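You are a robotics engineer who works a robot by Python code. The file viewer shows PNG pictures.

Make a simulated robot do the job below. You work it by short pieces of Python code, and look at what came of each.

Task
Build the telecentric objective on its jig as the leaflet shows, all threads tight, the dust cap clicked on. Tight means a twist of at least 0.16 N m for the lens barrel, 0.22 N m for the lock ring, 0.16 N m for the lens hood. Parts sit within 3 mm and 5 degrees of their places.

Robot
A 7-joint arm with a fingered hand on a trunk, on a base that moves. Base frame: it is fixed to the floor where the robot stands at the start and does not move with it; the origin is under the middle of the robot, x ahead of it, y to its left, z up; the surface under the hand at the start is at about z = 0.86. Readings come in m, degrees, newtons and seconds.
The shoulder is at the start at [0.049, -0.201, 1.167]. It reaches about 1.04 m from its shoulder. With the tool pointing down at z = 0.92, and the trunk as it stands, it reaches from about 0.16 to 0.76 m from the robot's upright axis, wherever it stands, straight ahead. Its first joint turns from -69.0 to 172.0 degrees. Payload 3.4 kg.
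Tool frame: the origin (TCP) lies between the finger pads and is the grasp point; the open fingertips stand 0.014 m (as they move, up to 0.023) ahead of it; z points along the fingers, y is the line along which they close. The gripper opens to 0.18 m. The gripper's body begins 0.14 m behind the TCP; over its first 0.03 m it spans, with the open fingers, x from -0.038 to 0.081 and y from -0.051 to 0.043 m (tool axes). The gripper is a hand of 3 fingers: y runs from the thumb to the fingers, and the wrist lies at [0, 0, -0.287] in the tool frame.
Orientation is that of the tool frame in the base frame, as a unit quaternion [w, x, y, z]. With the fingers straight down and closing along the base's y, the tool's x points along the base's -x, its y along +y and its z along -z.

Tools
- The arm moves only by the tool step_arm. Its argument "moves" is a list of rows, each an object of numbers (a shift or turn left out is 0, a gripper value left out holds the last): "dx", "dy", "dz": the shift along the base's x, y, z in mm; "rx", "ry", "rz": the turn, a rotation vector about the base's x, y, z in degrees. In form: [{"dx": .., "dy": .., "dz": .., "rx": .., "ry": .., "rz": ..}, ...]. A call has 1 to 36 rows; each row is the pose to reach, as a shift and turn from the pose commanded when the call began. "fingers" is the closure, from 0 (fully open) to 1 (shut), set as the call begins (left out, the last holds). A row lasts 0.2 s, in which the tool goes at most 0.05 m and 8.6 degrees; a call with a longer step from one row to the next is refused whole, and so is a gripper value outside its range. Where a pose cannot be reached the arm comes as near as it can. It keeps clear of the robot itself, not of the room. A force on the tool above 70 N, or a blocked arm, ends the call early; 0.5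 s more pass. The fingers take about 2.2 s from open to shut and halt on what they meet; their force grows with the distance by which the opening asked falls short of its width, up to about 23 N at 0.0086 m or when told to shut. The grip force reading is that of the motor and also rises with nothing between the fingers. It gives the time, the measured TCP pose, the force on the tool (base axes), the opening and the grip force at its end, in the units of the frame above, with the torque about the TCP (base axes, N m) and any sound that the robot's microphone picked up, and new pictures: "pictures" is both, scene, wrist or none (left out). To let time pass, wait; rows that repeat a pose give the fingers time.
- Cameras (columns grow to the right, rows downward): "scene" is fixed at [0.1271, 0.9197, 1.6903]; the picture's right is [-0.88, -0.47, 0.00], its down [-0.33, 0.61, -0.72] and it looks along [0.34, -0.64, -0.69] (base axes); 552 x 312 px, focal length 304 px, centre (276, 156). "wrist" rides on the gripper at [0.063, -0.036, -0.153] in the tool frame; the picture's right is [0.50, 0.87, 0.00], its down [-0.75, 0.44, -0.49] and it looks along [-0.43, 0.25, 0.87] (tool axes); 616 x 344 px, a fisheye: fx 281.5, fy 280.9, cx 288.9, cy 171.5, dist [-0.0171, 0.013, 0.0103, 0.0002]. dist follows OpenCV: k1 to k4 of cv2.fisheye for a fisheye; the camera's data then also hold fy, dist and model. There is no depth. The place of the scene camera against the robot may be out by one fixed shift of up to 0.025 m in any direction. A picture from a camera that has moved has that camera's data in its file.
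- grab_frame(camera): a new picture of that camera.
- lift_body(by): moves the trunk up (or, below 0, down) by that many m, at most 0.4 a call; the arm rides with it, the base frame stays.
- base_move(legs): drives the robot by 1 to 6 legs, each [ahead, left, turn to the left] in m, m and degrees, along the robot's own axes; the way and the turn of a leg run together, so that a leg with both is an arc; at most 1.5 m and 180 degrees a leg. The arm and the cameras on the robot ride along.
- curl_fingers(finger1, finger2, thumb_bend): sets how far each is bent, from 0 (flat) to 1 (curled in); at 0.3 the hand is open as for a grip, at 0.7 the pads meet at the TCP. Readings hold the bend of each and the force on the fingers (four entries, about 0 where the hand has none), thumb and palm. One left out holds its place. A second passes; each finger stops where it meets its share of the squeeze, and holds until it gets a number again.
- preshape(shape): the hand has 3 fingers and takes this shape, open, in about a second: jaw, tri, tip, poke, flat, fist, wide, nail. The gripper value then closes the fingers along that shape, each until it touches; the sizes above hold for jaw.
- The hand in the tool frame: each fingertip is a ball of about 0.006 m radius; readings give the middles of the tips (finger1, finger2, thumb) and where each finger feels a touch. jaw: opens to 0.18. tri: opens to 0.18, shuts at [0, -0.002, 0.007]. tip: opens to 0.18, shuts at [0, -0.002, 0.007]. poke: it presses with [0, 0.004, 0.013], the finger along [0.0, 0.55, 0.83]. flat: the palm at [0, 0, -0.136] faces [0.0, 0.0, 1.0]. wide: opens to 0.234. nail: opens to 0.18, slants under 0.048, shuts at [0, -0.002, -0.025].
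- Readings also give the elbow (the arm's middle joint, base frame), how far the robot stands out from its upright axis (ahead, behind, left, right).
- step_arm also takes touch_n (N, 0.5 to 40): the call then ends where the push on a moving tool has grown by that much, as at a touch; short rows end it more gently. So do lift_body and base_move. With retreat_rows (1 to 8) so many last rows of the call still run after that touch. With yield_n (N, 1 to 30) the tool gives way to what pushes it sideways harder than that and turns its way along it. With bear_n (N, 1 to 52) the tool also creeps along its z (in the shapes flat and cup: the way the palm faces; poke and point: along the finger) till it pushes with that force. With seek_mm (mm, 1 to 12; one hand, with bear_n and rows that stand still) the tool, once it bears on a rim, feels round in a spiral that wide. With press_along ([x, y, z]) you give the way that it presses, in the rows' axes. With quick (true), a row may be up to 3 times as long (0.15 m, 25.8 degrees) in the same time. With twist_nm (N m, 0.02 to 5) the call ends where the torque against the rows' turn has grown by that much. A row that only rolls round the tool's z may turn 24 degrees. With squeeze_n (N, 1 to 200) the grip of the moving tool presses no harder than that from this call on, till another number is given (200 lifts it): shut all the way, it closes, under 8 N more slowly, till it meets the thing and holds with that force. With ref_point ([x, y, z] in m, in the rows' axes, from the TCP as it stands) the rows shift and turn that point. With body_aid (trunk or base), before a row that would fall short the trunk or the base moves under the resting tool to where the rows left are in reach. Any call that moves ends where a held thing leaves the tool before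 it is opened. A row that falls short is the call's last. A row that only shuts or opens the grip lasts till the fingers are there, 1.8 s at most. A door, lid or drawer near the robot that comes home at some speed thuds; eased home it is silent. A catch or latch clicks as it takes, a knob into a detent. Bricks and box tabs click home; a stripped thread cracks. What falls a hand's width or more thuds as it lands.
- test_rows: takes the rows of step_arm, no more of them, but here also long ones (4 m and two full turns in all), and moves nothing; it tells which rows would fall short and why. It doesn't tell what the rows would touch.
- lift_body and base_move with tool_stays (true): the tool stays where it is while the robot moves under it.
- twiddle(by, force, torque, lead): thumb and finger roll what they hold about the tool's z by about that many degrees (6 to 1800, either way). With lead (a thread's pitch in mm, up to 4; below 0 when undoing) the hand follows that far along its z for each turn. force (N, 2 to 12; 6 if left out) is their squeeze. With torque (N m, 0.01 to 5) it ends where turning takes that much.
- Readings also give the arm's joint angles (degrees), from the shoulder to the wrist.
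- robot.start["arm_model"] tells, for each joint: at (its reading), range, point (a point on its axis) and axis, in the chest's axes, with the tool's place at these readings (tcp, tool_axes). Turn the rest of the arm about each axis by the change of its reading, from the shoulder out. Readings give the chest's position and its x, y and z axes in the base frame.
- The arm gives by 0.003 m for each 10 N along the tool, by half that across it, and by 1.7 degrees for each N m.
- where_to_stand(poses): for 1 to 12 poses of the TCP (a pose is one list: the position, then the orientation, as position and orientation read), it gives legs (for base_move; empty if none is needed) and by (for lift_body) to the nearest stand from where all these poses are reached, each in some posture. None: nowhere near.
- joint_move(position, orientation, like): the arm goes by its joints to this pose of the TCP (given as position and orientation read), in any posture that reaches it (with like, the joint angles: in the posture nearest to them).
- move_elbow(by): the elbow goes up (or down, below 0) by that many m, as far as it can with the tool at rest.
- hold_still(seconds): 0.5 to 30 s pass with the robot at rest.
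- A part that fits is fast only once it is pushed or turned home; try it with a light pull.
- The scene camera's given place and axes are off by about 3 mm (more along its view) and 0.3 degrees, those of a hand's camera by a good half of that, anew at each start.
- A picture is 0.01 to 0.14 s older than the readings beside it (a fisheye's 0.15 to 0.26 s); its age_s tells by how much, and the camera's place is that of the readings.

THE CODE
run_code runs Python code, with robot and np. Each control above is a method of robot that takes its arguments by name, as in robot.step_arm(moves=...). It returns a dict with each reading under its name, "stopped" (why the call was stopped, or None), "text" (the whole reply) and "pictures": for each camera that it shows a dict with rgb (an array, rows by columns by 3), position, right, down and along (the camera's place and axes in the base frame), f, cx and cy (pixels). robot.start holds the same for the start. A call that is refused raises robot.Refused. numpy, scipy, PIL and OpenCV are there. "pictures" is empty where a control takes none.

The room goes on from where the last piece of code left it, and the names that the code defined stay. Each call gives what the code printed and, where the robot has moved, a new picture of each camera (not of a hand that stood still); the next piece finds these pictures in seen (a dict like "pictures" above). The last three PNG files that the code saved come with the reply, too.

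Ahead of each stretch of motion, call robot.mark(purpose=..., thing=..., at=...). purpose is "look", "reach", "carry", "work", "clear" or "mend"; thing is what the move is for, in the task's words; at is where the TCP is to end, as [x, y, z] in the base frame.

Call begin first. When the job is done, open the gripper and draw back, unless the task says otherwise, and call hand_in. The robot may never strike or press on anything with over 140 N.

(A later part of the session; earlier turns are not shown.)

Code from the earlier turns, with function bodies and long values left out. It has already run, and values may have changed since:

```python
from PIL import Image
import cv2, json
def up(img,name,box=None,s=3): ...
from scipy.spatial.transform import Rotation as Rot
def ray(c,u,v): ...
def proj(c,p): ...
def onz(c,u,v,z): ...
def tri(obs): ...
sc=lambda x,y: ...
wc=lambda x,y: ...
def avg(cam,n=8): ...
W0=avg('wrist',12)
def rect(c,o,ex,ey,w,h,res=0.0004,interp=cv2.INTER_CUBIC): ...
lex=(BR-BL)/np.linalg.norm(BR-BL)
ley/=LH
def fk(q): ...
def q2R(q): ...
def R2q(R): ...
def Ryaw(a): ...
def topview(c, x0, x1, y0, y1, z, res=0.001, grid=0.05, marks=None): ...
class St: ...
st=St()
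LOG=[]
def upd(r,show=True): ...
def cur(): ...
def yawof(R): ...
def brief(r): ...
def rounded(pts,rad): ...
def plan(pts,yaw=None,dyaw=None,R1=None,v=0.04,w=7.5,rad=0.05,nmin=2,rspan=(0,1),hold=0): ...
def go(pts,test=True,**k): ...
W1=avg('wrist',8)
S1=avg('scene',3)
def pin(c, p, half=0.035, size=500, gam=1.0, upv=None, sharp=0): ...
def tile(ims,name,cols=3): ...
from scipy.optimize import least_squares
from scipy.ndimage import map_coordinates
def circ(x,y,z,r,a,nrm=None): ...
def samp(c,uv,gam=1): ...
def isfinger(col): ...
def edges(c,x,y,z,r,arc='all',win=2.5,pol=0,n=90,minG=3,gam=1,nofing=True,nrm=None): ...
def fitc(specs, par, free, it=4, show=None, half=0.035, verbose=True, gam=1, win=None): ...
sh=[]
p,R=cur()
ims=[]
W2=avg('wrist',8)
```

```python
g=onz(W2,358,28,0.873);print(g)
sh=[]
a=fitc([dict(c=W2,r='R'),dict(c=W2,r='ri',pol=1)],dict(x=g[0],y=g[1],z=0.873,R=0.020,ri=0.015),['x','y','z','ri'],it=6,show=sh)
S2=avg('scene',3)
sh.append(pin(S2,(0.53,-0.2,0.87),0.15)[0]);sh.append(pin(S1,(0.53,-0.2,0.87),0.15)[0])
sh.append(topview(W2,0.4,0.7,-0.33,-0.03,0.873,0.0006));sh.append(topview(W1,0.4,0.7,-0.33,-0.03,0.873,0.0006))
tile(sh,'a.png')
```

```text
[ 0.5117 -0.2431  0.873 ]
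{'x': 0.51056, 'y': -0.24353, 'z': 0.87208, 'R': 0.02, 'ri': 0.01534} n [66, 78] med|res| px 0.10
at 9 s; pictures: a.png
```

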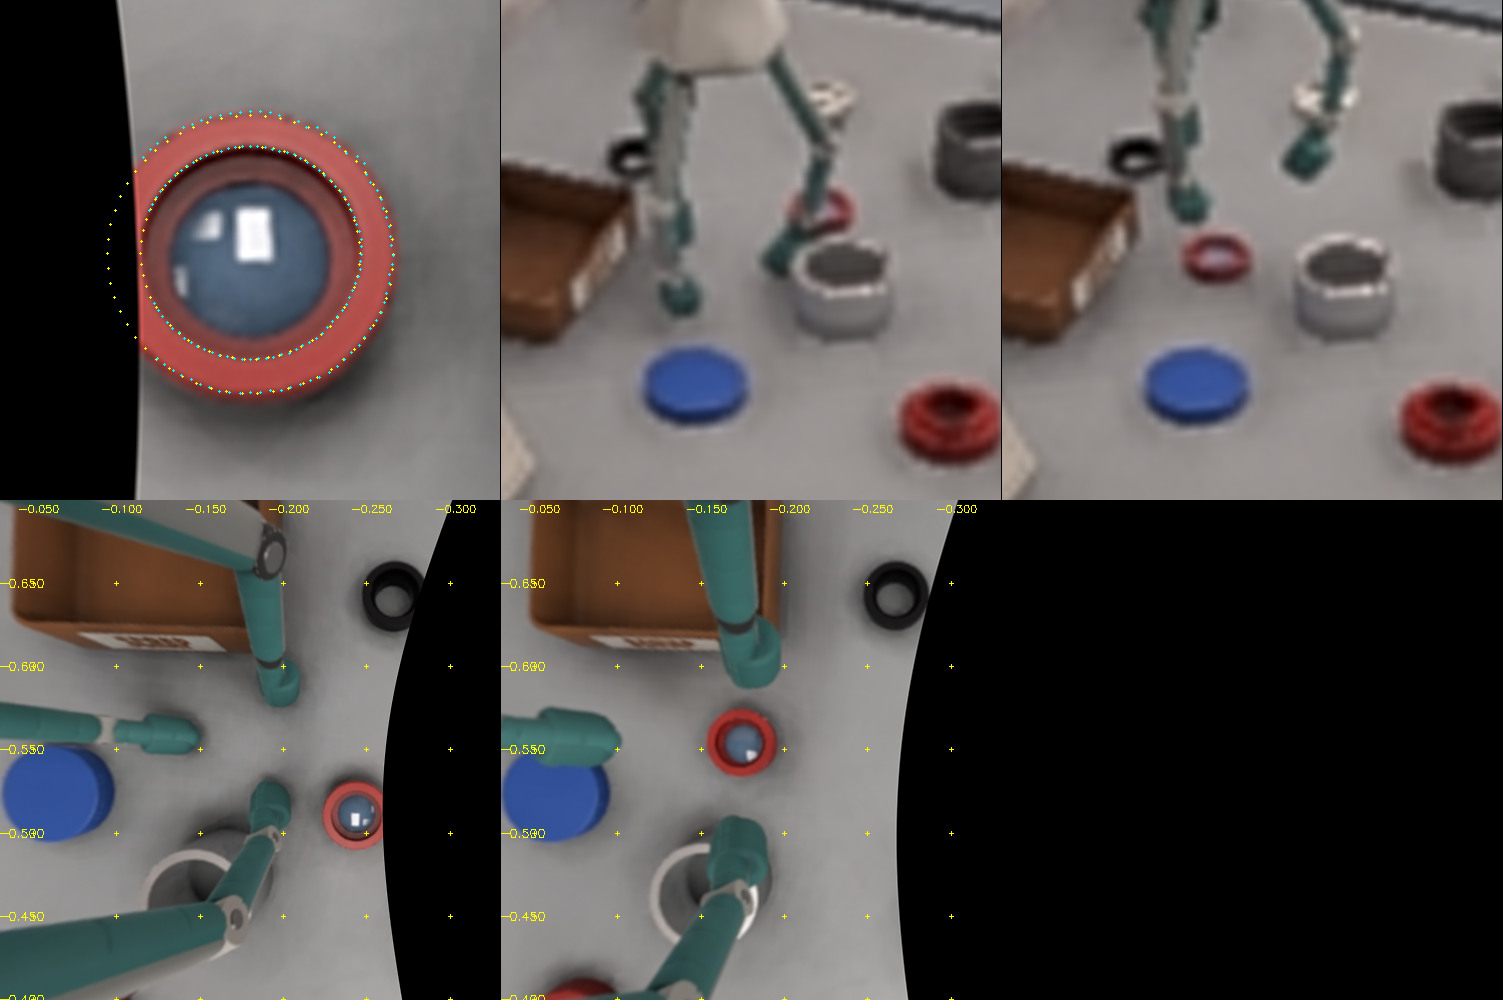

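```python
robot.mark(purpose='mend',thing='red lens',at=[0.5106,-0.2435,0.876])
r=go([(0.556,-0.173,0.915),(0.5106,-0.2435,0.915),(0.5106,-0.2435,0.898)],yaw=55,v=0.03,rad=0.025,test=False)
W3=avg('wrist',5)
sh=[]
a=fitc([dict(c=W3,r='R',arc='far'),dict(c=W3,r='ri',pol=1)],dict(x=0.5106,y=-0.2435,z=0.873,R=0.020,ri=0.015),['x','y','z','ri'],it=6,show=sh)
tile(sh,'a.png')
```

```text
t 11.0 stop None p [ 0.5106 -0.2436  0.8986] yaw 54.7 tilt [ 0.21 -0.15] F [-0.1, -0.5, -0.1] T [-0.01, 0.0, 0.01] w 0.0562 g 0.0
   q [103.3, 57.9, -97.5, 102.7, -86.5, 88.4, 79.8] ff [0.0, 0.0, 0.0, 0.0, 0.0, 0.0] tips [[0.0302, 0.0175, 0.007], [-0.0296, 0.0171, 0.0071], [-0.0004, -0.0346, 0.0068]]
   | joints allow a turn about the tool's z of: [90.0, -250.0]
{'x': 0.51103, 'y': -0.24294, 'z': 0.87193, 'R': 0.02, 'ri': 0.01516} n [43, 90] med|res| px 0.10
at 11 s; pictures: scene, wrist, a.png
```

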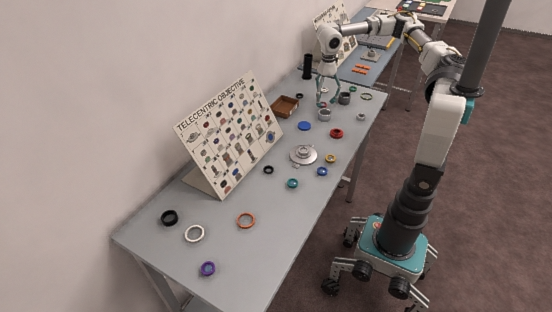

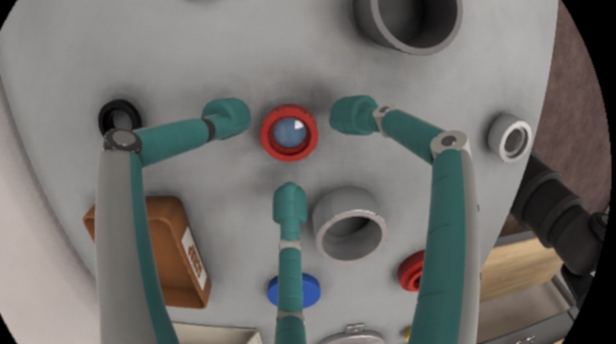

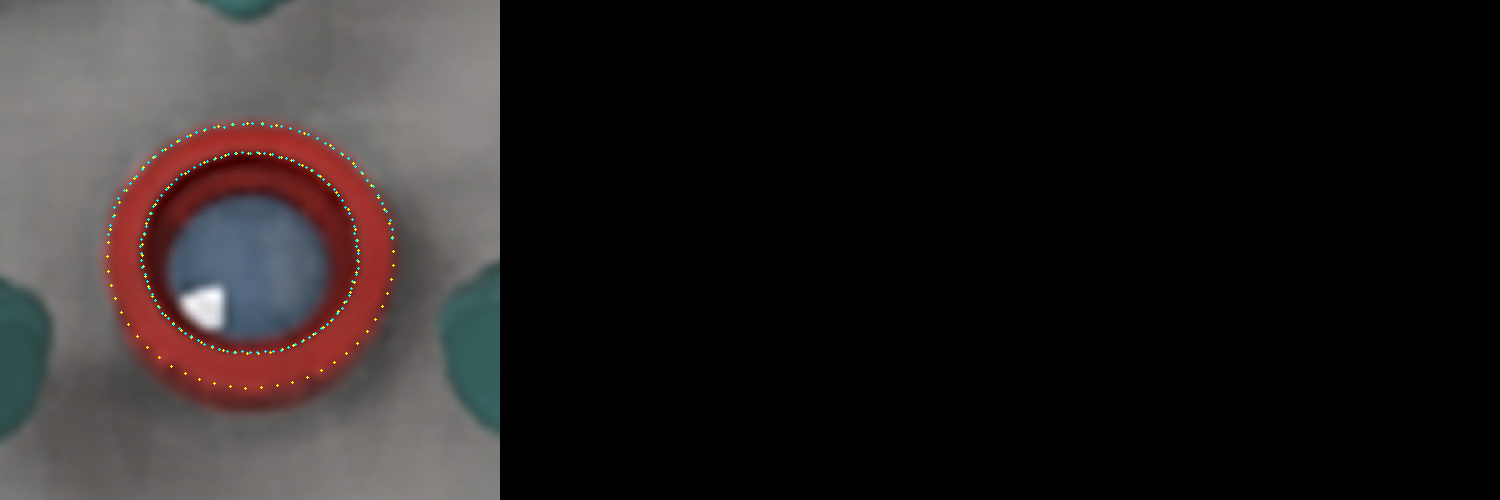

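```python
robot.mark(purpose='reach',thing='red lens',at=[0.511,-0.243,0.8758])
r=go([(0.511,-0.243,0.8760)],yaw=55,v=0.008,test=False,touch_n=3)
W4=avg('wrist',4)
a=fitc([dict(c=W4,r='R',arc='far'),dict(c=W4,r='ri',pol=1)],dict(x=0.511,y=-0.243,z=0.872,R=0.020,ri=0.015),['x','y','z','ri'],it=6)
p,R=cur()
if np.hypot(a['x']-p[0],a['y']-p[1])<0.004:
    r=upd(robot.step_arm(moves=[{}],fingers=1.0,squeeze_n=8))
    W5=avg('wrist',6);sh=[]
    a=fitc([dict(c=W5,r='R',arc='far'),dict(c=W5,r='ri',pol=1)],dict(x=p[0],y=p[1],z=0.872,R=0.020,ri=0.015),['x','y','z','ri'],it=6,show=sh)
    tile(sh,'a.png')
```

```text
t 12.5 stop None p [ 0.5108 -0.2432  0.875 ] yaw 55.2 tilt [ 0.05 -0.1 ] F [-0.1, -0.6, -0.4] T [-0.02, -0.01, -0.01] w 0.0562 g 0.1
   q [101.2, 57.9, -98.1, 102.9, -88.1, 86.3, 79.6] ff [0.1, 0.1, 0.1, 0.0, 0.1, 0.0] tips [[0.0302, 0.0175, 0.007], [-0.0296, 0.0171, 0.0071], [-0.0004, -0.0346, 0.0068]]
   | joints allow a turn about the tool's z of: [90.0, -250.0]
{'x': 0.51103, 'y': -0.24269, 'z': 0.8721, 'R': 0.02, 'ri': 0.01508} n [43, 90] med|res| px 0.11
t 14.0 stop None p [ 0.5106 -0.243   0.8748] yaw 55.2 tilt [ 0.05 -0.1 ] F [-0.2, 0.3, 0.3] T [0.0, 0.01, -0.01] w 0.0372 g 7.4
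   q [101.1, 57.9, -98.1, 102.9, -88.1, 86.2, 79.6] ff [6.8, 6.6, 0.1, 0.0, 7.0, 0.0] tips [[0.0189, 0.012, 0.0067], [-0.0205, 0.0137, 0.0076], [-0.0004, -0.0233, 0.0065]]
   | mean force: [-0.12, -0.05, 0.32]
   | touch: [[0.0159, 0.0101, 0.0069], [-0.0181, 0.0095, 0.0066], [0.0, -0.0201, 0.007]]
   | joints allow a turn about the tool's z of: [90.0, -250.0]
{'x': 0.51023, 'y': -0.24193, 'z': 0.87411, 'R': 0.02, 'ri': 0.01504} n [43, 90] med|res| px 0.10
at 14 s; pictures: scene, wrist, a.png
```

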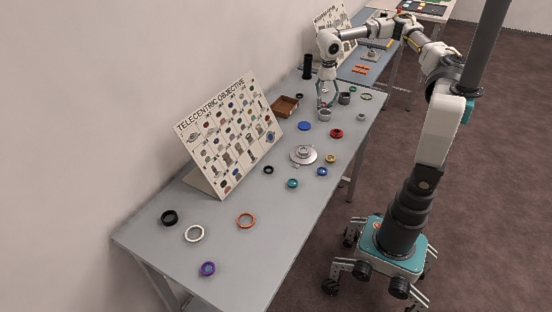

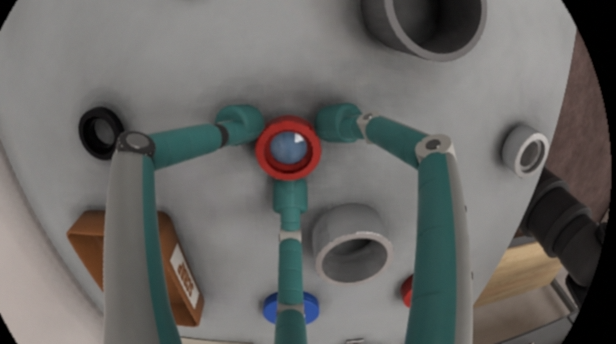

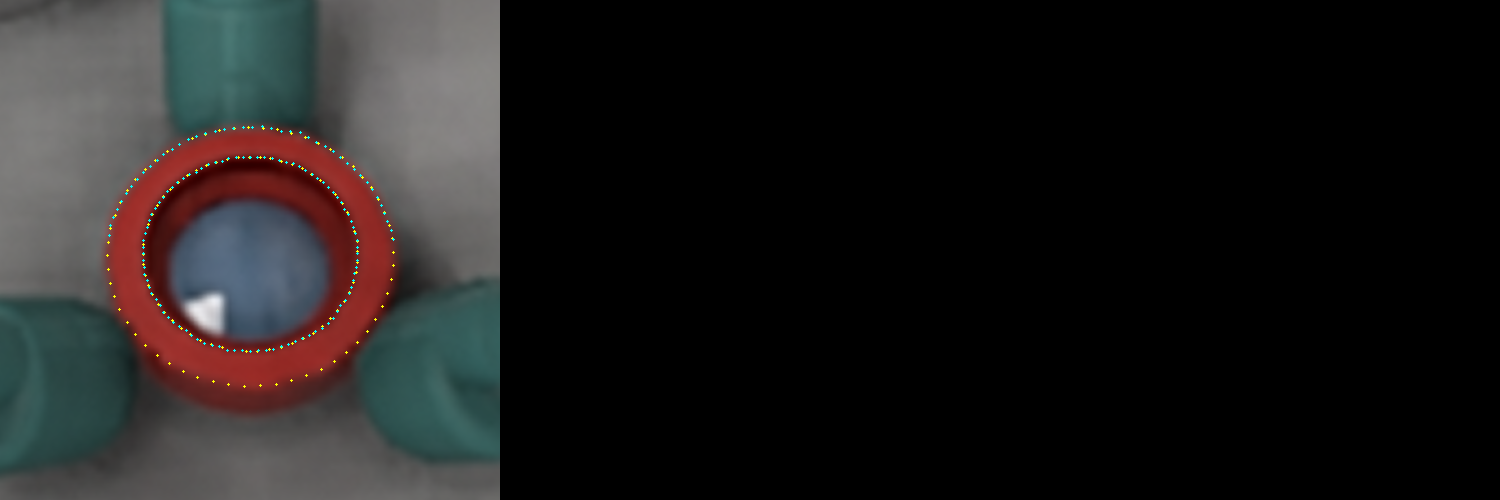

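```python
sh=[]
for Wk in (W3,W4,W5):
    a=fitc([dict(c=Wk,r='R',arc=[(-85,-25),(35,85)] if Wk is W5 else 'far'),dict(c=Wk,r='ri',pol=1)],dict(x=0.511,y=-0.243,z=0.872,R=0.020,ri=0.0151,nx=0,ny=0),['x','y','z','nx','ny'],it=6,show=sh,half=0.028)
tile(sh,'a.png')
```

```text
{'x': 0.51099, 'y': -0.24335, 'z': 0.87299, 'R': 0.02, 'ri': 0.0151, 'nx': 0.00503, 'ny': 0.01665} n [43, 90] med|res| px 0.10
{'x': 0.51101, 'y': -0.24249, 'z': 0.87163, 'R': 0.02, 'ri': 0.0151, 'nx': -0.01009, 'ny': -0.00734} n [43, 90] med|res| px 0.10
{'x': 0.51025, 'y': -0.24169, 'z': 0.87361, 'R': 0.02, 'ri': 0.0151, 'nx': -0.00066, 'ny': 0.00073} n [29, 90] med|res| px 0.10
at 14 s; pictures: a.png
```

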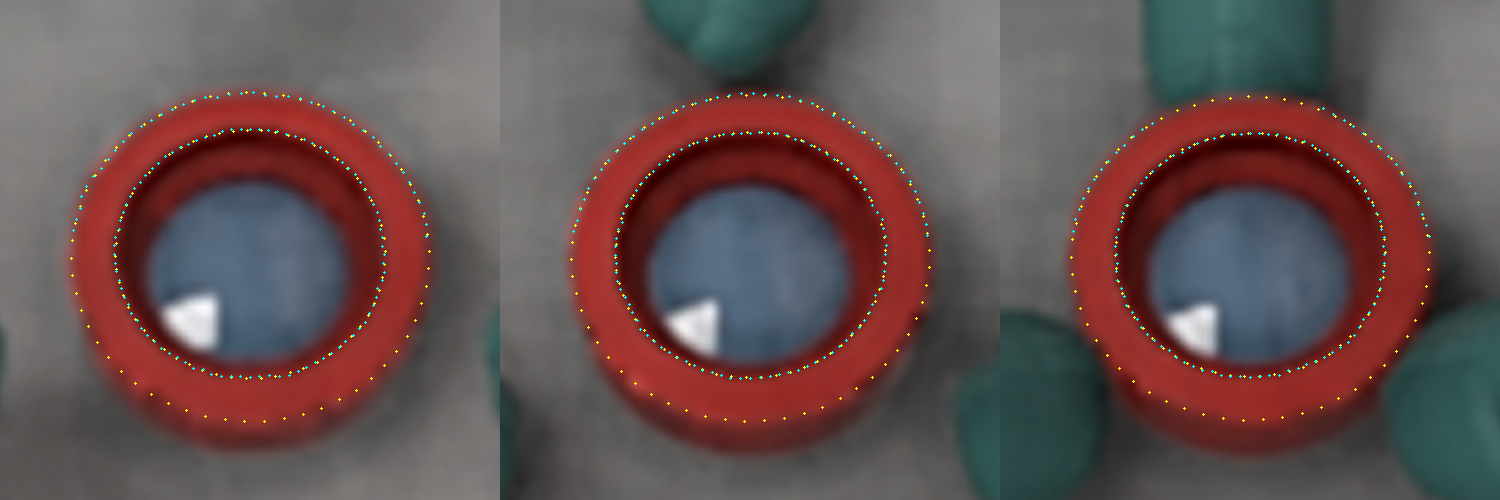

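```python
def circum(t):
    t=np.array(t)[:,:2];A=2*(t[1:]-t[0]);b=(t[1:]**2).sum(1)-(t[0]**2).sum();c=np.linalg.solve(A,b);return c,np.linalg.norm(t[0]-c)
def totool(r,pw):
    return q2R(r['orientation']).T@(np.array(pw)-np.array(r['position']))
print(circum(st.r['fingertips']),totool(st.r,[a['x'],a['y'],a['z']]))
pg=cur()[0]
robot.mark(purpose='carry',thing='red lens',at=[0.4475,0.114,0.905])
r=go([(pg[0],pg[1],0.98),(0.4475,0.114,0.99),(0.4475,0.114,0.955)],yaw=55,rad=0.06,test=False)
W6=avg('wrist',8)
up(W6['rgb'],'a.png',None,2.5)
p,R=cur();sh=[]
a=fitc([dict(c=W6,r='R',arc=[(-85,-25),(35,85)]),dict(c=W6,r='ri',pol=1)],dict(x=p[0],y=p[1],z=p[2]-0.003,R=0.020,ri=0.0151,nx=0,ny=0),['x','y','z','nx','ny'],it=6,show=sh,half=0.028)
print(circum(st.r['fingertips']),totool(st.r,[a['x'],a['y'],a['z']]))
sh.append(pin(W6,(0.4475,0.114,0.894),0.045,sharp=1)[0])
tile(sh,'b.png')
```

```text
(array([-0.0013,  0.0001]), np.float64(0.023463654521782916)) [-0.0009  0.001   0.0012]
t 17.9 stop None p [0.4461 0.1139 0.9556] yaw 55.2 tilt [-0.16  0.3 ] F [-0.5, -0.8, 0.0] T [0.03, 0.02, 0.01] w 0.038 g 5.1
   q [107.9, 10.8, -94.2, 92.8, -77.7, 87.5, 116.1] ff [4.5, 4.8, 0.1, 0.0, 5.4, 0.0] tips [[0.0205, 0.011, 0.0066], [-0.0207, 0.0118, 0.0065], [-0.0007, -0.0248, 0.0069]]
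   | touch: [[0.0158, 0.0091, 0.0074], [-0.0182, 0.0091, 0.0069], [-0.0002, -0.021, 0.007]]
   | joints allow a turn about the tool's z of: [60.0, -290.0]
{'x': 0.44541, 'y': 0.1146, 'z': 0.95351, 'R': 0.02, 'ri': 0.0151, 'nx': -0.00382, 'ny': 0.00107} n [29, 90] med|res| px 0.10
(array([-0.0003, -0.0008]), np.float64(0.023965241933406427)) [-0.0002  0.001   0.0021]
at 18 s; pictures: scene, wrist, a.png, b.png
```

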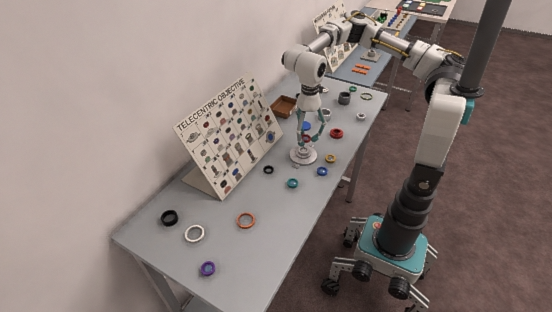

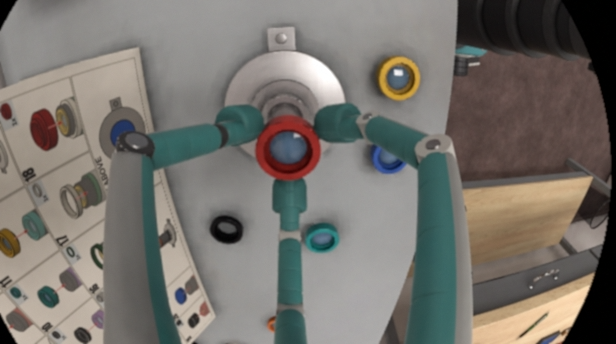

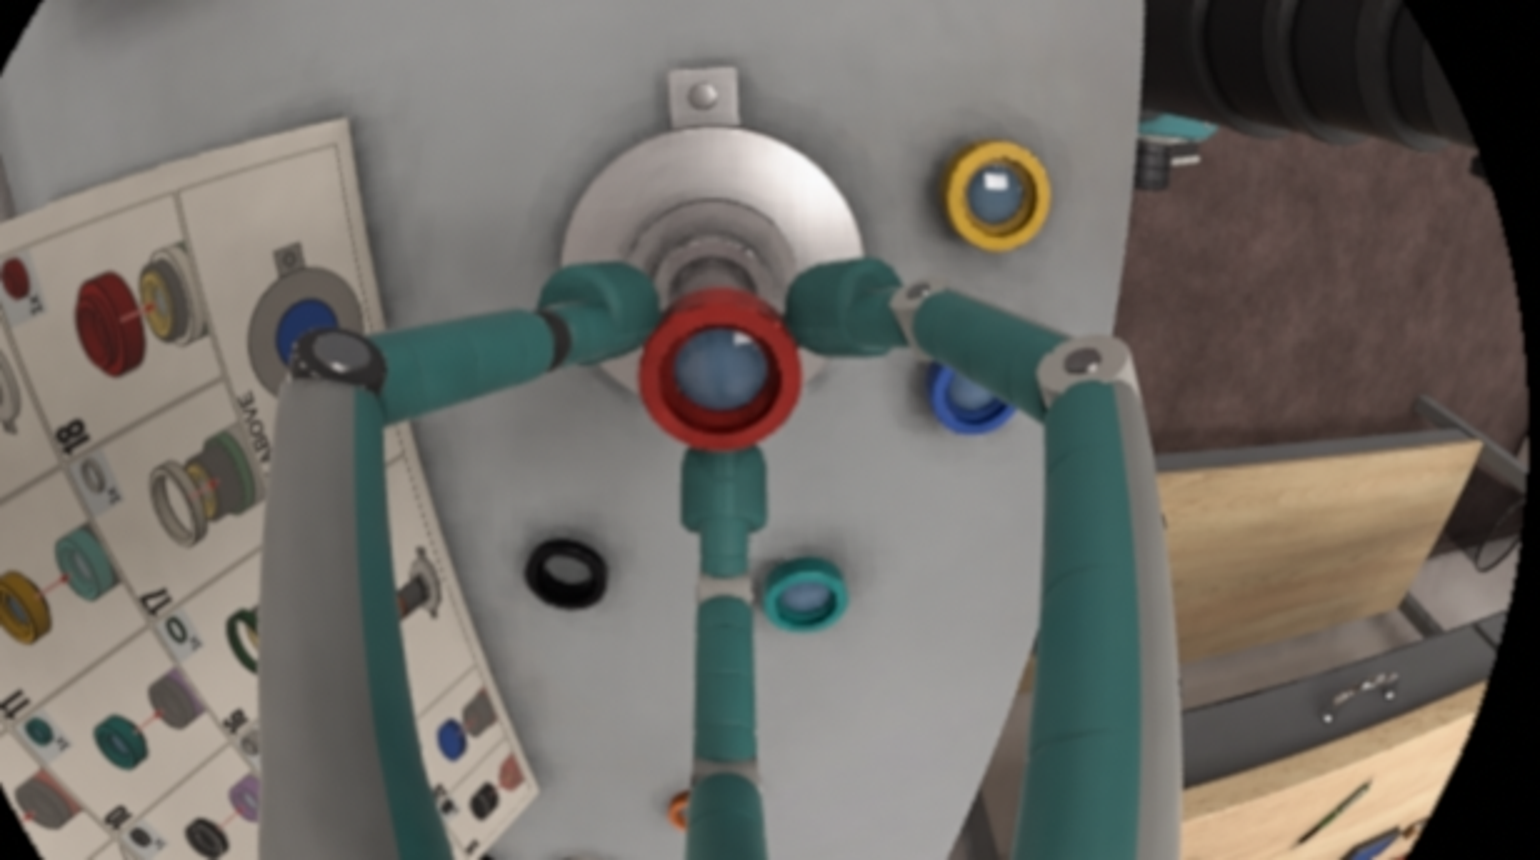

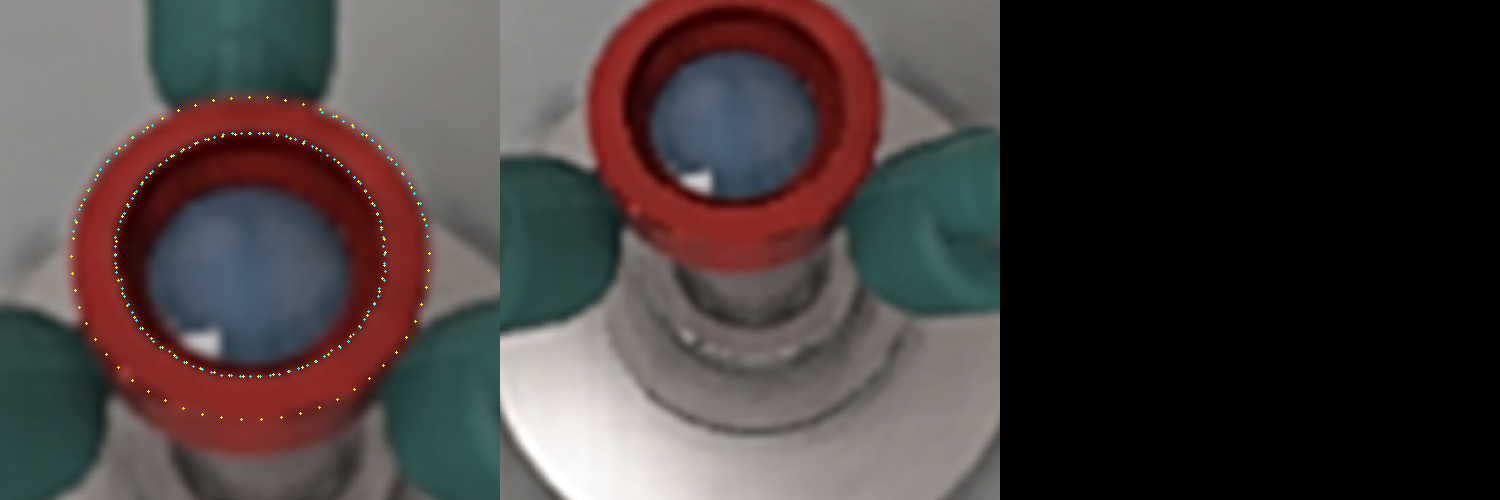

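```python
sh=[]
j=fitc([dict(c=W6,r='ri',pol=1,arc=[(105,255)])],dict(x=0.4475,y=0.114,z=0.894,ri=0.015),['x','y'],it=6,show=sh)
j=fitc([dict(c=W6,r='ri',pol=1,arc=[(105,255)]),dict(c=W1,r='ri',pol=1,arc='far',win=4),dict(c=W0,r='ri',pol=1)],dict(x=0.4485,y=0.113,z=0.894,ri=0.015),['x','y','z'],it=6,show=sh)
j2=fitc([dict(c=W6,r='R',pol=-1,arc=[(120,165),(195,240)]),dict(c=W0,r='R',arc=[(-90,-20),(20,90)]),dict(c=W1,r='R',arc=[(-85,-40),(40,85)])],dict(x=0.4485,y=0.113,z=0.872,R=0.055),['x','y','z','R'],it=8,show=sh,half=0.07)
tile(sh,'a.png',4)
BR=np.array([0.5809,0.0367,0.8614]);TL=BR-0.42*lex-0.297*ley
Image.fromarray(rect(W6,TL-0.01*lex-0.01*ley,lex,ley,0.44,0.315,0.0003)).save('b.png')
```

```text
{'x': 0.44788, 'y': 0.1142, 'z': 0.894, 'ri': 0.015} n [38] med|res| px 0.10
{'x': 0.44777, 'y': 0.11432, 'z': 0.89368, 'ri': 0.015} n [38, 40, 90] med|res| px 0.20
{'x': 0.44816, 'y': 0.11461, 'z': 0.8696, 'R': 0.05445} n [24, 29, 10] med|res| px 0.19
at 18 s; pictures: a.png, b.png
```

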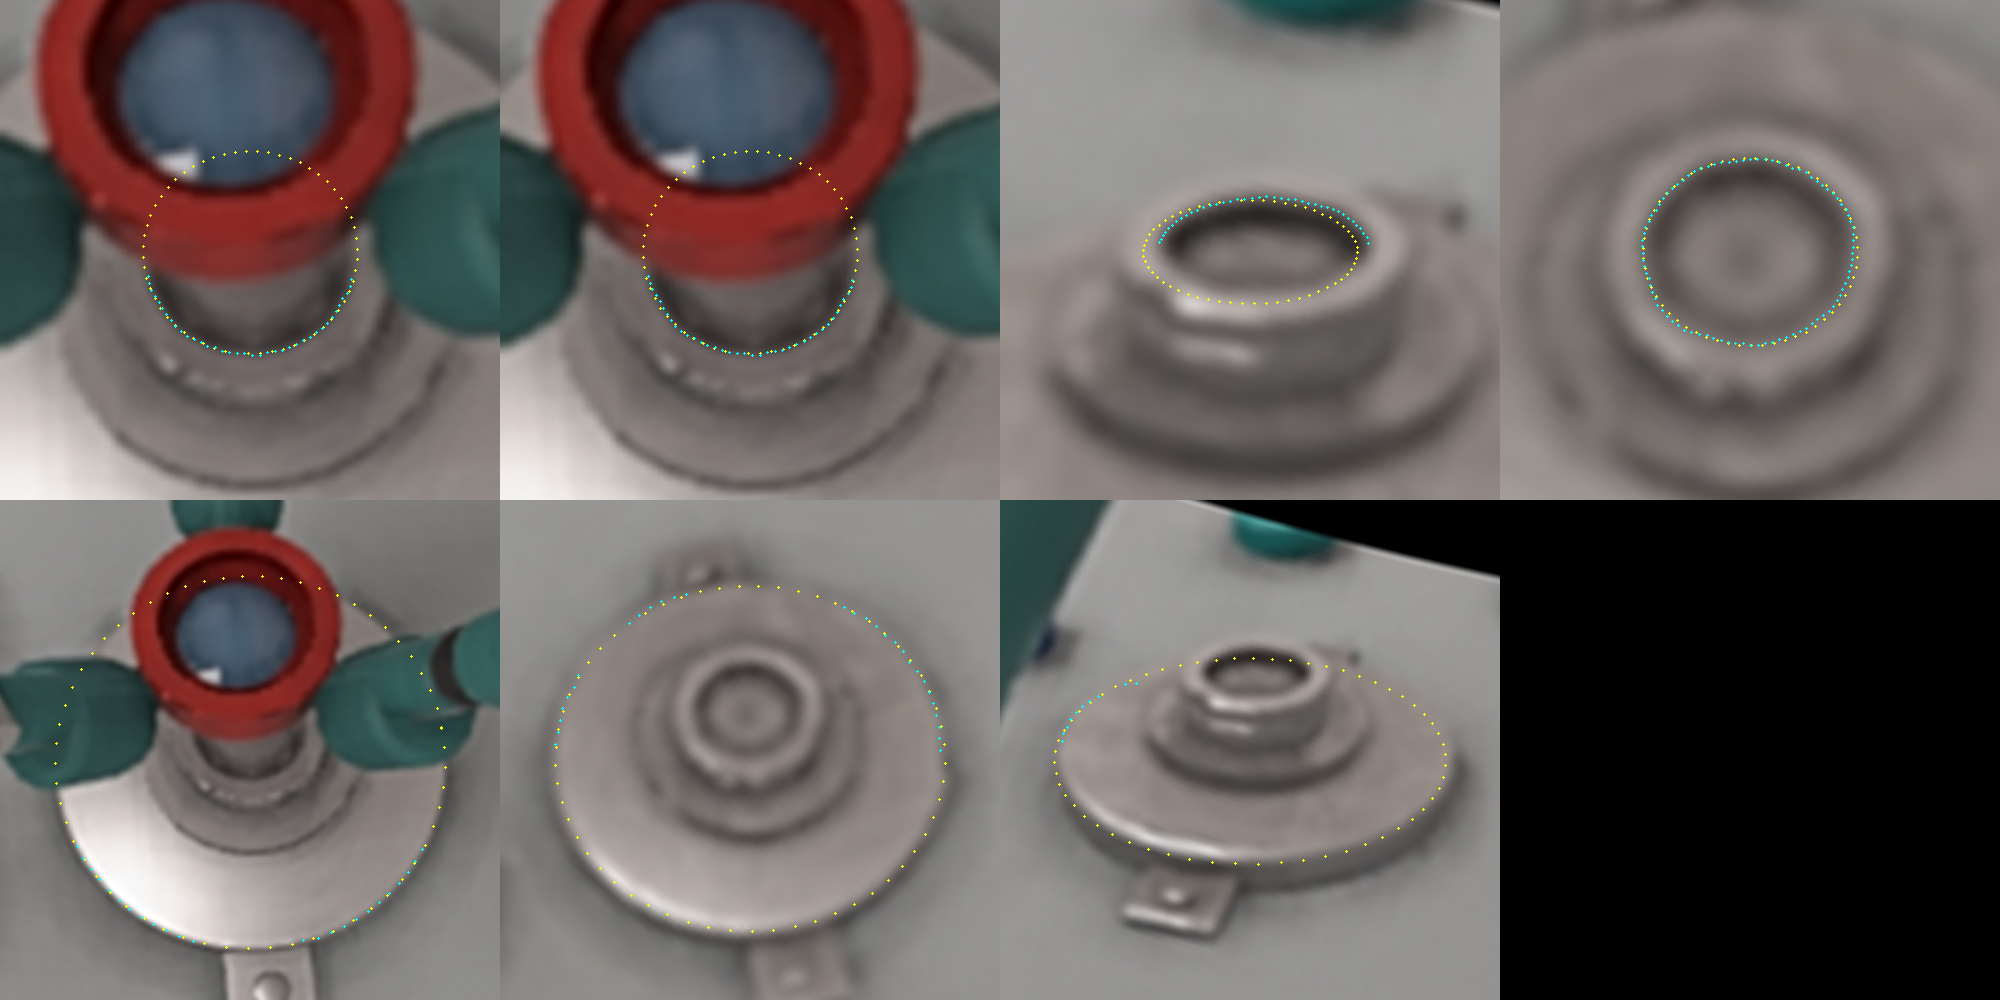

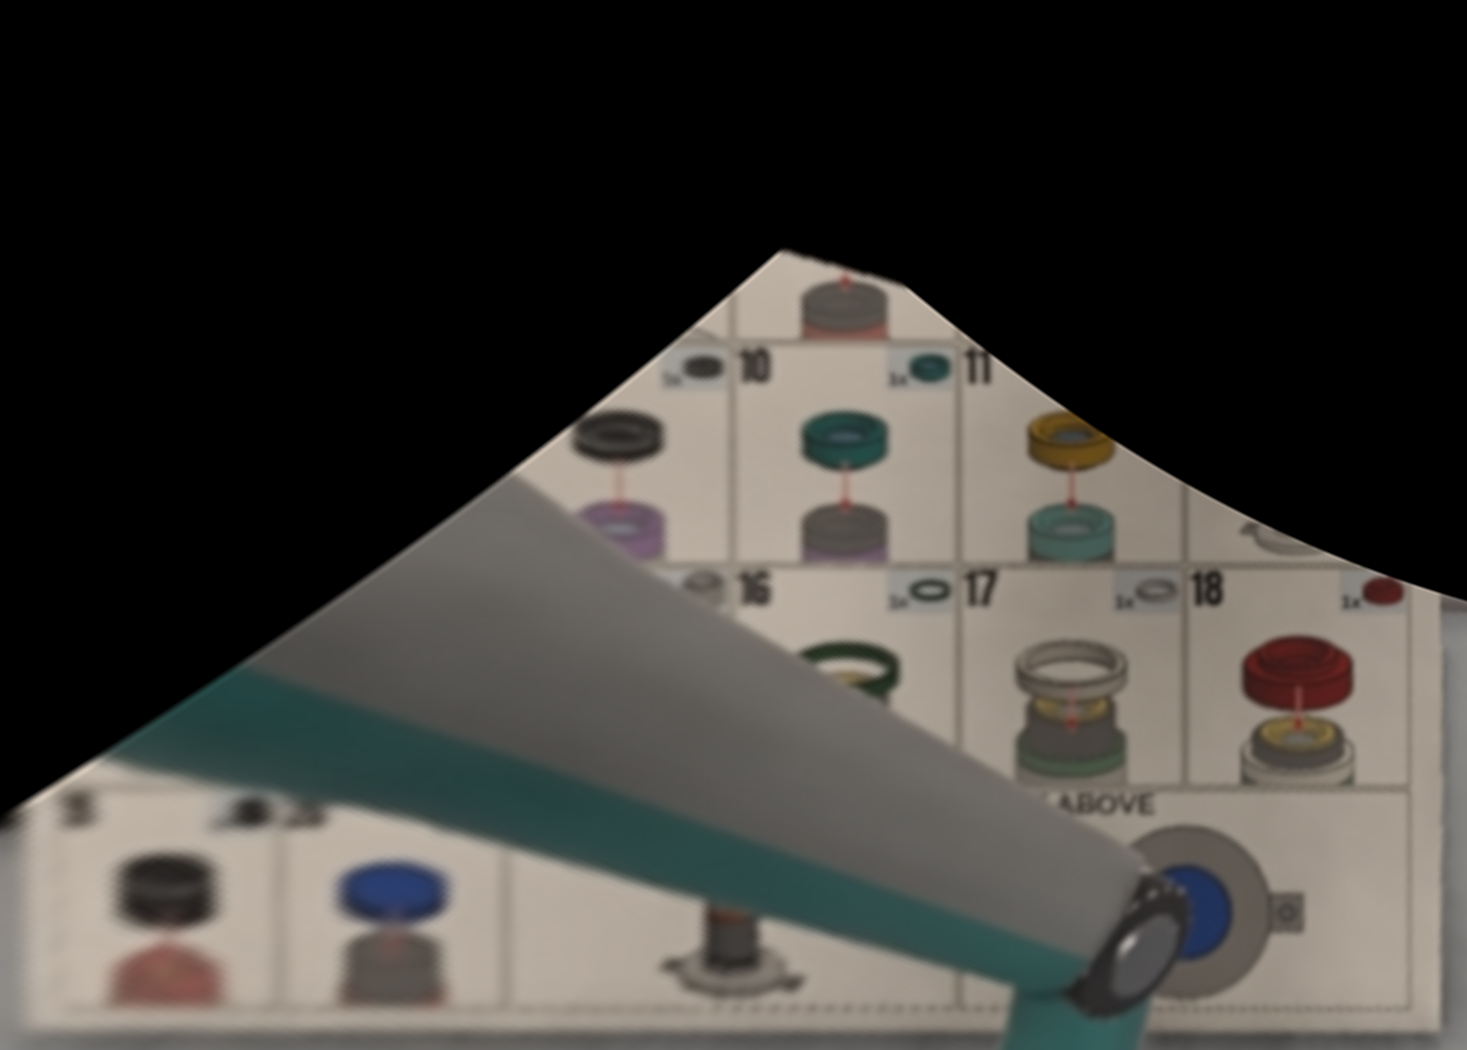

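```python
tx,ty=0.4486,0.1132
r=go([(tx,ty,0.9125)],yaw=55,v=0.015,test=False)
r=go([(tx,ty,0.910),(tx,ty,0.901)],yaw=55,v=0.002,rad=0.001,test=False,touch_n=2.5)
W7=avg('wrist',6)
p,R=cur();sh=[]
a=fitc([dict(c=W7,r='R',arc=[(-85,-25),(35,85)]),dict(c=W7,r='ri',pol=1)],dict(x=p[0],y=p[1],z=p[2]-0.003,R=0.020,ri=0.0151,nx=0,ny=0),['x','y','z','nx','ny'],it=6,show=sh,half=0.04)
print(circum(st.r['fingertips']),totool(st.r,[a['x'],a['y'],a['z']]))
tile(sh,'b.png')
```

```text
t 19.4 stop None p [0.4498 0.1141 0.9132] yaw 55.2 tilt [-0.1  -0.31] F [-0.8, -0.2, -1.7] T [0.04, 0.01, 0.03] w 0.038 g 5.3
   q [104.8, 10.2, -96.7, 92.6, -81.0, 84.9, 116.2] ff [4.6, 4.9, 0.1, 0.0, 5.4, 0.0] tips [[0.0205, 0.011, 0.0066], [-0.0207, 0.0118, 0.0065], [-0.0007, -0.0248, 0.0069]]
   | touch: [[0.0155, 0.0091, 0.0075], [-0.0171, 0.0097, 0.0074], [-0.0006, -0.0214, 0.0068]]
   | joints allow a turn about the tool's z of: [90.0, -280.0]
t 21.2 stop stopped in row 7: the force on the tool changed by as much as was asked; the commanded pose now lies on the row's line, as far along as the tool got p [0.4495 0.1111 0.9079] yaw 54.8 tilt [0.2  0.11] F [0.3, -0.3, 0.3] T [0.0, -0.01, -0.03] w 0.0381 g 7.0
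   q [104.4, 10.6, -97.0, 93.4, -81.7, 84.2, 117.0] ff [4.8, 6.2, 0.1, 0.0, 6.4, 0.0] tips [[0.0205, 0.011, 0.0066], [-0.0229, 0.011, 0.006], [-0.0007, -0.0248, 0.0069]]
   | touch: [[0.0168, 0.0096, 0.0078], [-0.0175, 0.0095, 0.0059], [0.0002, -0.0215, 0.0079]]
   | joints allow a turn about the tool's z of: [80.0, -290.0]
   | stopped in row 7: the force on the tool changed by as much as was asked; the commanded pose now lies on the row's line, as far along as the tool got
{'x': 0.44844, 'y': 0.11624, 'z': 0.90633, 'R': 0.02, 'ri': 0.0151, 'nx': -0.22721, 'ny': 0.70782} n [12, 36] med|res| px 0.22
(array([-0.0012, -0.0003]), np.float64(0.024478291455864186)) [-0.0036  0.0038  0.0016]
at 21 s; pictures: scene, wrist, b.png
```

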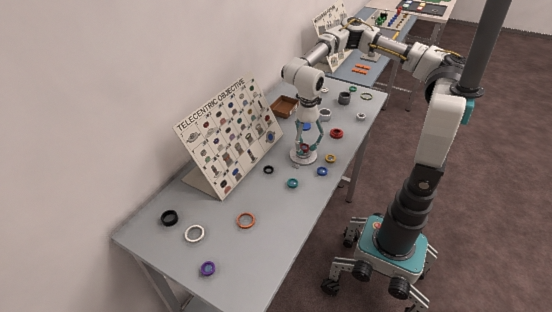

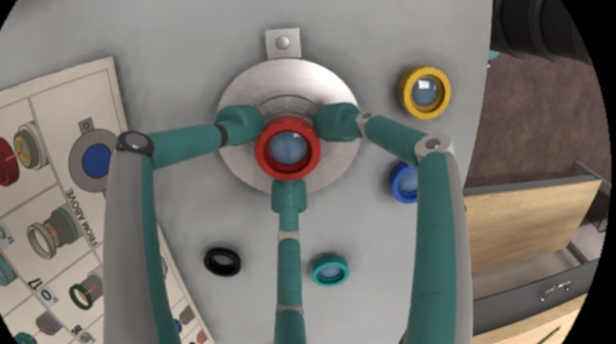

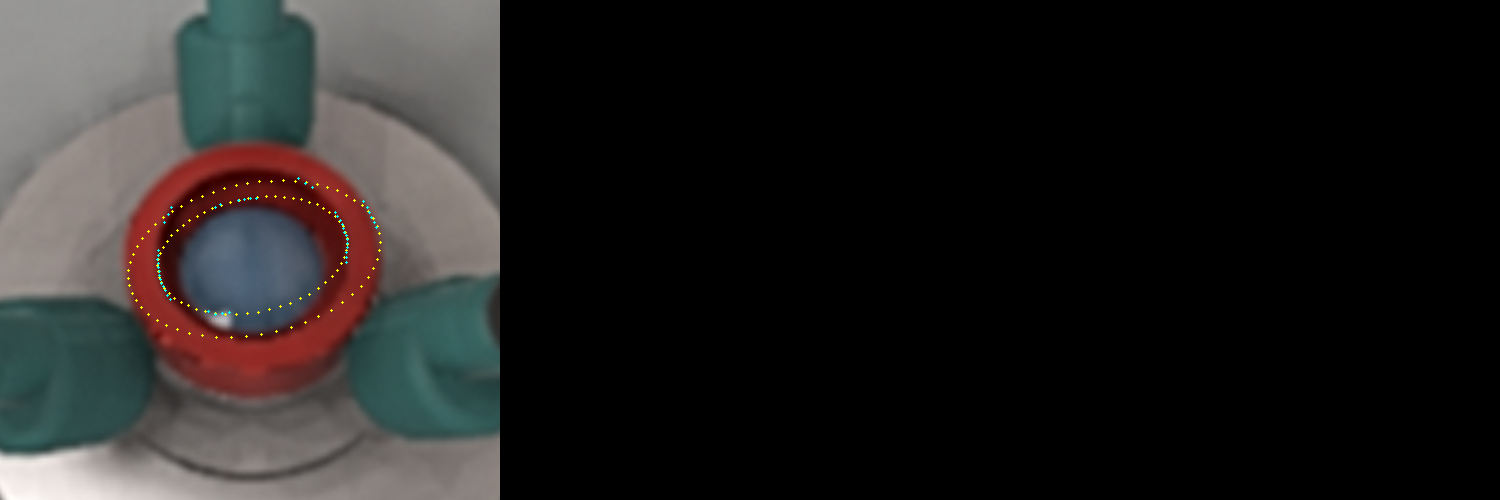

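```python
sh=[]
for Wk in (W6,W7):
    j2=fitc([dict(c=Wk,r='R',arc=[(115,160),(200,245)]+([(-70,-20),(20,70)] if Wk is W7 else []),win=4)],dict(x=0.4481,y=0.1145,z=0.870,R=0.0546),['x','y'],it=8,show=sh,half=0.07)
    j3=fitc([dict(c=Wk,r='R',arc=[(135,225)],pol=1,win=4)],dict(x=0.4481,y=0.1145,z=0.877,R=0.031),['x','y'],it=8,show=sh,half=0.07)
g=onz(W7,287.5,150.5,0.906)
a=fitc([dict(c=W7,r='R',arc=[(-85,-25),(35,85)]),dict(c=W7,r='ri',pol=1)],dict(x=g[0],y=g[1],z=g[2],R=0.020,ri=0.0151,nx=0,ny=0),['x','y','z'],it=6,show=sh,half=0.04)
a=fitc([dict(c=W7,r='R',arc=[(-85,-25),(35,85)]),dict(c=W7,r='ri',pol=1)],a,['x','y','z','nx','ny'],it=6,show=sh,half=0.04)
print(totool(st.r,[a['x'],a['y'],a['z']]))
tile(sh,'b.png')
def fkw(r):
    p,R,_,_=fk(np.array(r['joint angles']));cp=np.array(r['chest position']);cR=np.array(r['chest axes']).T
    return cp+cR@p,cR@R
for r in LOG:
    p,R=fkw(r);print(r['t'],np.array(r['position']),(p-np.array(r['position']))*1000,r['chest position'],r['robot x, y, heading'])
```

```text
{'x': 0.44828, 'y': 0.11477, 'z': 0.87, 'R': 0.0546} n [24] med|res| px 0.10
{'x': 0.4483, 'y': 0.11435, 'z': 0.877, 'R': 0.031} n [22] med|res| px 0.10
{'x': 0.44908, 'y': 0.11667, 'z': 0.87, 'R': 0.0546} n [32] med|res| px 0.20
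{'x': 0.4487, 'y': 0.1172, 'z': 0.877, 'R': 0.031} n [22] med|res| px 0.10
{'x': 0.44868, 'y': 0.11506, 'z': 0.90834, 'R': 0.02, 'ri': 0.0151, 'nx': 0.0, 'ny': 0.0} n [29, 90] med|res| px 0.11
{'x': 0.44869, 'y': 0.11496, 'z': 0.90854, 'R': 0.02, 'ri': 0.0151, 'nx': 0.00667, 'ny': 0.00526} n [29, 90] med|res| px 0.10
[-0.0027  0.0029 -0.0006]
3.5 [ 0.5495 -0.1735  0.9448] [-4.0692  4.8084  2.911 ] [0.0317, -0.0041, 1.1715] [0.0006, -0.0024, 0.1]
8.6 [ 0.556  -0.1727  0.8746] [-3.5782  4.7178  3.2641] [0.0316, -0.004, 1.1715] [0.0006, -0.0024, 0.1]
9.1 [ 0.5561 -0.1727  0.8744] [-3.5223  3.9928  3.4692] [0.0317, -0.0039, 1.1715] [0.0006, -0.0024, 0.1]
11.0 [ 0.5106 -0.2436  0.8986] [-3.1774  4.0945  2.54  ] [0.0309, -0.0055, 1.1705] [0.0006, -0.0024, 0.1]
12.5 [ 0.5108 -0.2432  0.875 ] [-3.8616  4.4926  3.5049] [0.0311, -0.0053, 1.1705] [0.0006, -0.0024, 0.1]
14.0 [ 0.5106 -0.243   0.8748] [-3.8132  4.5709  2.9026] [0.0311, -0.0054, 1.1705] [0.0006, -0.0024, 0.1]
17.9 [0.4461 0.1139 0.9556] [-3.0762  3.5005  2.7408] [0.0326, -0.002, 1.1731] [0.0006, -0.0024, 0.1]
19.4 [0.4498 0.1141 0.9132] [-2.4126  3.9367  2.9175] [0.0326, -0.002, 1.1731] [0.0006, -0.0024, 0.1]
21.2 [0.4495 0.1111 0.9079] [-3.2454  5.2745  2.2067] [0.0325, -0.0021, 1.173] [0.0006, -0.0024, 0.1]
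at 21 s; pictures: b.png
```

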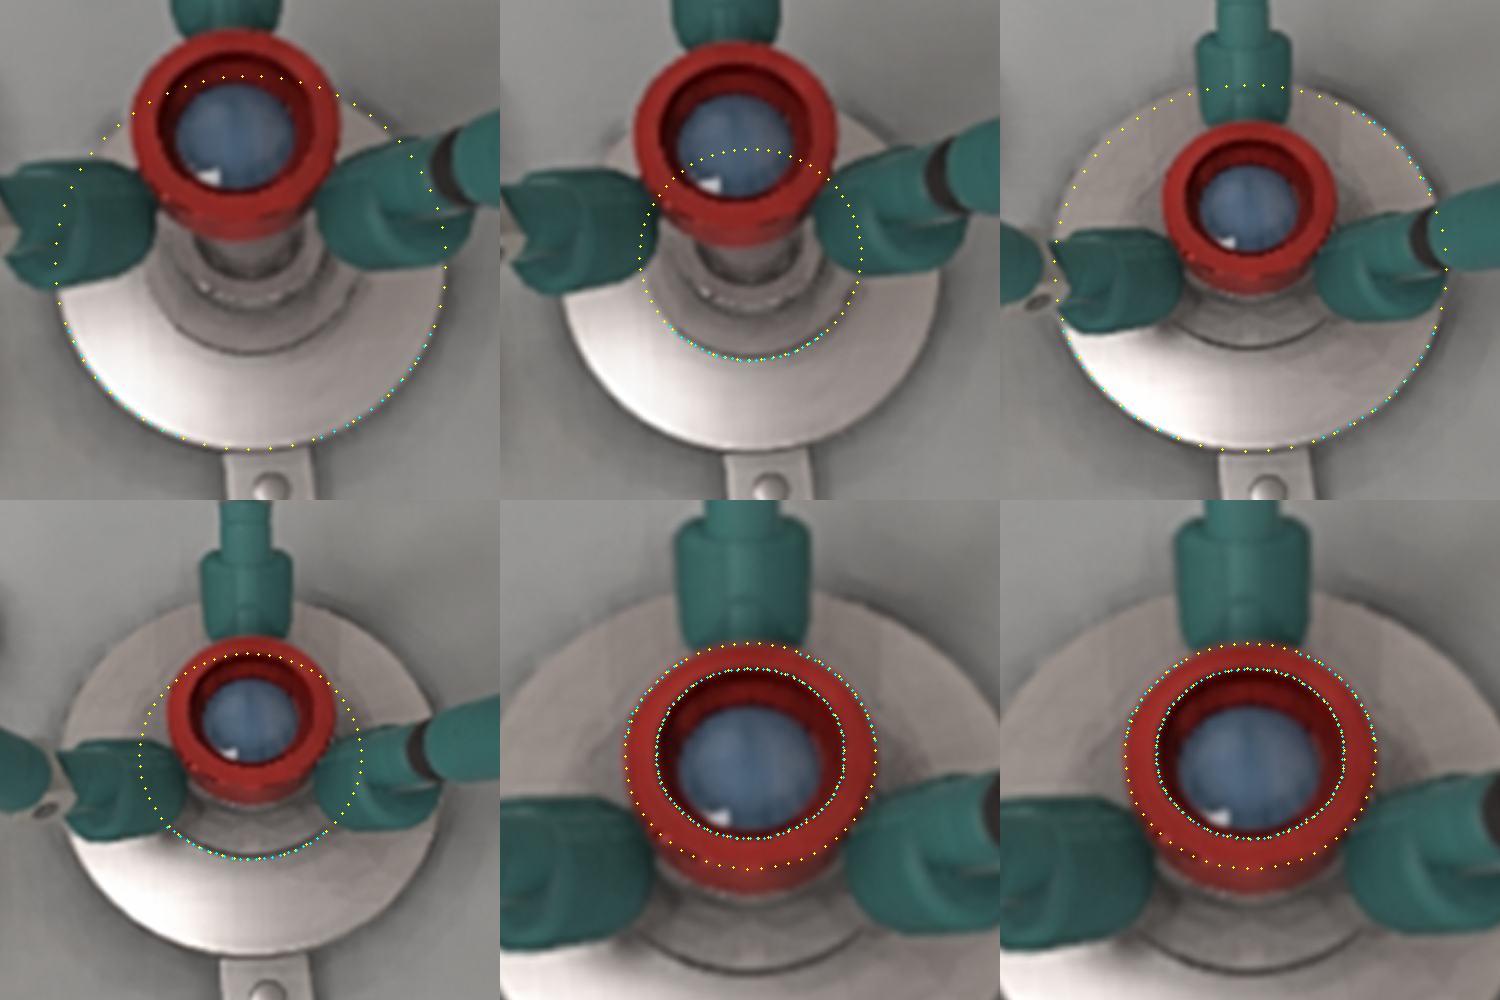

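```python
def camR(c): 
    M=np.stack([c['right'],c['down'],c['along']],1);U,_,V=np.linalg.svd(M);return U@V
def mount(c,r):
    R=q2R(r['orientation']);return R.T@(c['position']-np.array(r['position'])),R.T@camR(c)
m0=mount(W0,robot.start);print(m0)
for Wk,r in [(W1,LOG[0]),(W2,LOG[1]),(W3,LOG[3]),(W4,LOG[4]),(W5,LOG[5]),(W6,LOG[6]),(W7,LOG[8])]:
    m=mount(Wk,r);print(m[0]*1000,np.degrees(Rot.from_matrix(m[1]@m0[1].T).as_rotvec()))
print(st.r['pictures'].keys())
for i in range(3):
    r=robot.grab_frame(camera='wrist');c=r['pictures']['wrist'];print(c['position'],c['along'],c['age_s'],[k for k in r])
print(seen['wrist']['position'],seen['wrist']['along'])
```

```text
(array([ 0.064 , -0.0356, -0.1541]), array([[ 0.5002, -0.7536, -0.4264],
       [ 0.8659,  0.4369,  0.2437],
       [ 0.0026, -0.4911,  0.8711]]))
[  63.5286  -36.2132 -153.155 ] [-0.1248 -0.0789  0.1044]
[  62.7905  -35.8652 -154.2671] [-0.0618  0.188   0.0025]
[  63.3435  -36.8821 -153.9327] [-0.2741 -0.0557  0.0247]
[  63.8058  -35.5386 -154.4782] [-0.1951 -0.005   0.012 ]
[  63.8308  -35.6778 -154.4779] [-0.2074 -0.0123  0.0038]
[  64.0498  -35.3796 -153.669 ] [-0.1215  0.1454 -0.0658]
[  62.0066  -33.5691 -155.3597] [-0.2945 -0.0132  0.0045]
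dict_keys([])
[0.4406 0.0408 1.0631] [ 0.0465  0.4932 -0.8687] 0.232 ['stopped', 'text', 'taken', 'pictures']
[0.4406 0.0408 1.0631] [ 0.0465  0.4932 -0.8687] 0.232 ['stopped', 'text', 'taken', 'pictures']
[0.4406 0.0408 1.0631] [ 0.0465  0.4932 -0.8687] 0.232 ['stopped', 'text', 'taken', 'pictures']
[0.4406 0.0408 1.0631] [ 0.0465  0.4932 -0.8687]
at 21 s; pictures: none, as the robot has not moved
```

```python
r=upd(robot.hold_still(seconds=0.5))
W8=avg('wrist',6);print(W8['position'],W8['age_s']);m=mount(W8,r);print(m[0]*1000,np.degrees(Rot.from_matrix(m[1]@m0[1].T).as_rotvec()))
sh=[];Wk=W8
j2=fitc([dict(c=Wk,r='R',arc=[(115,160),(200,245),(-70,-20),(20,70)],win=4)],dict(x=0.4481,y=0.1145,z=0.870,R=0.0546),['x','y','z'],it=8,show=sh,half=0.07)
j3=fitc([dict(c=Wk,r='R',arc=[(135,225)],pol=1,win=4)],dict(x=0.4481,y=0.1145,z=0.877,R=0.031),['x','y'],it=8,show=sh,half=0.07)
g=onz(Wk,287.5,150.5,0.906)
a=fitc([dict(c=Wk,r='R',arc=[(-85,-25),(35,85)]),dict(c=Wk,r='ri',pol=1)],dict(x=g[0],y=g[1],z=g[2],R=0.020,ri=0.0151,nx=0,ny=0),['x','y','z'],it=6,show=sh,half=0.04)
print(totool(st.r,[a['x'],a['y'],a['z']]),fkw(r)[0]-cur()[0])
tile(sh,'b.png')
print(np.abs(W8['f32']-W7['f32']).mean())
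```

```text
t 21.7 stop None p [0.4489 0.1133 0.9086] yaw 54.8 tilt [0.2  0.11] F [0.3, 0.2, -0.2] T [-0.02, -0.01, 0.0] w 0.0368 g 5.7
   q [104.4, 10.6, -97.0, 93.5, -81.7, 84.2, 117.2] ff [4.0, 4.8, 0.0, 0.0, 5.0, 0.1] tips [[0.0205, 0.011, 0.0066], [-0.0219, 0.0116, 0.0079], [-0.0007, -0.0248, 0.0069]]
   | mean force: [0.16, -0.13, 0.18]
   | touch: [[0.0157, 0.0087, 0.0066], [-0.0179, 0.0097, 0.0061], [-0.0001, -0.022, 0.0066]]
[0.4405 0.0404 1.0624] 0.24
[  63.8469  -35.4748 -153.9627] [-0.1828 -0.0146  0.0627]
{'x': 0.44905, 'y': 0.11591, 'z': 0.8717, 'R': 0.0546} n [50] med|res| px 0.12
{'x': 0.44888, 'y': 0.11634, 'z': 0.877, 'R': 0.031} n [20] med|res| px 0.09
{'x': 0.44908, 'y': 0.11463, 'z': 0.90712, 'R': 0.02, 'ri': 0.0151, 'nx': 0.0, 'ny': 0.0} n [29, 90] med|res| px 0.10
[-0.0012  0.0006  0.0015] [-0.0033  0.003   0.0016]
4.9215794
at 22 s; pictures: scene, wrist, b.png
```

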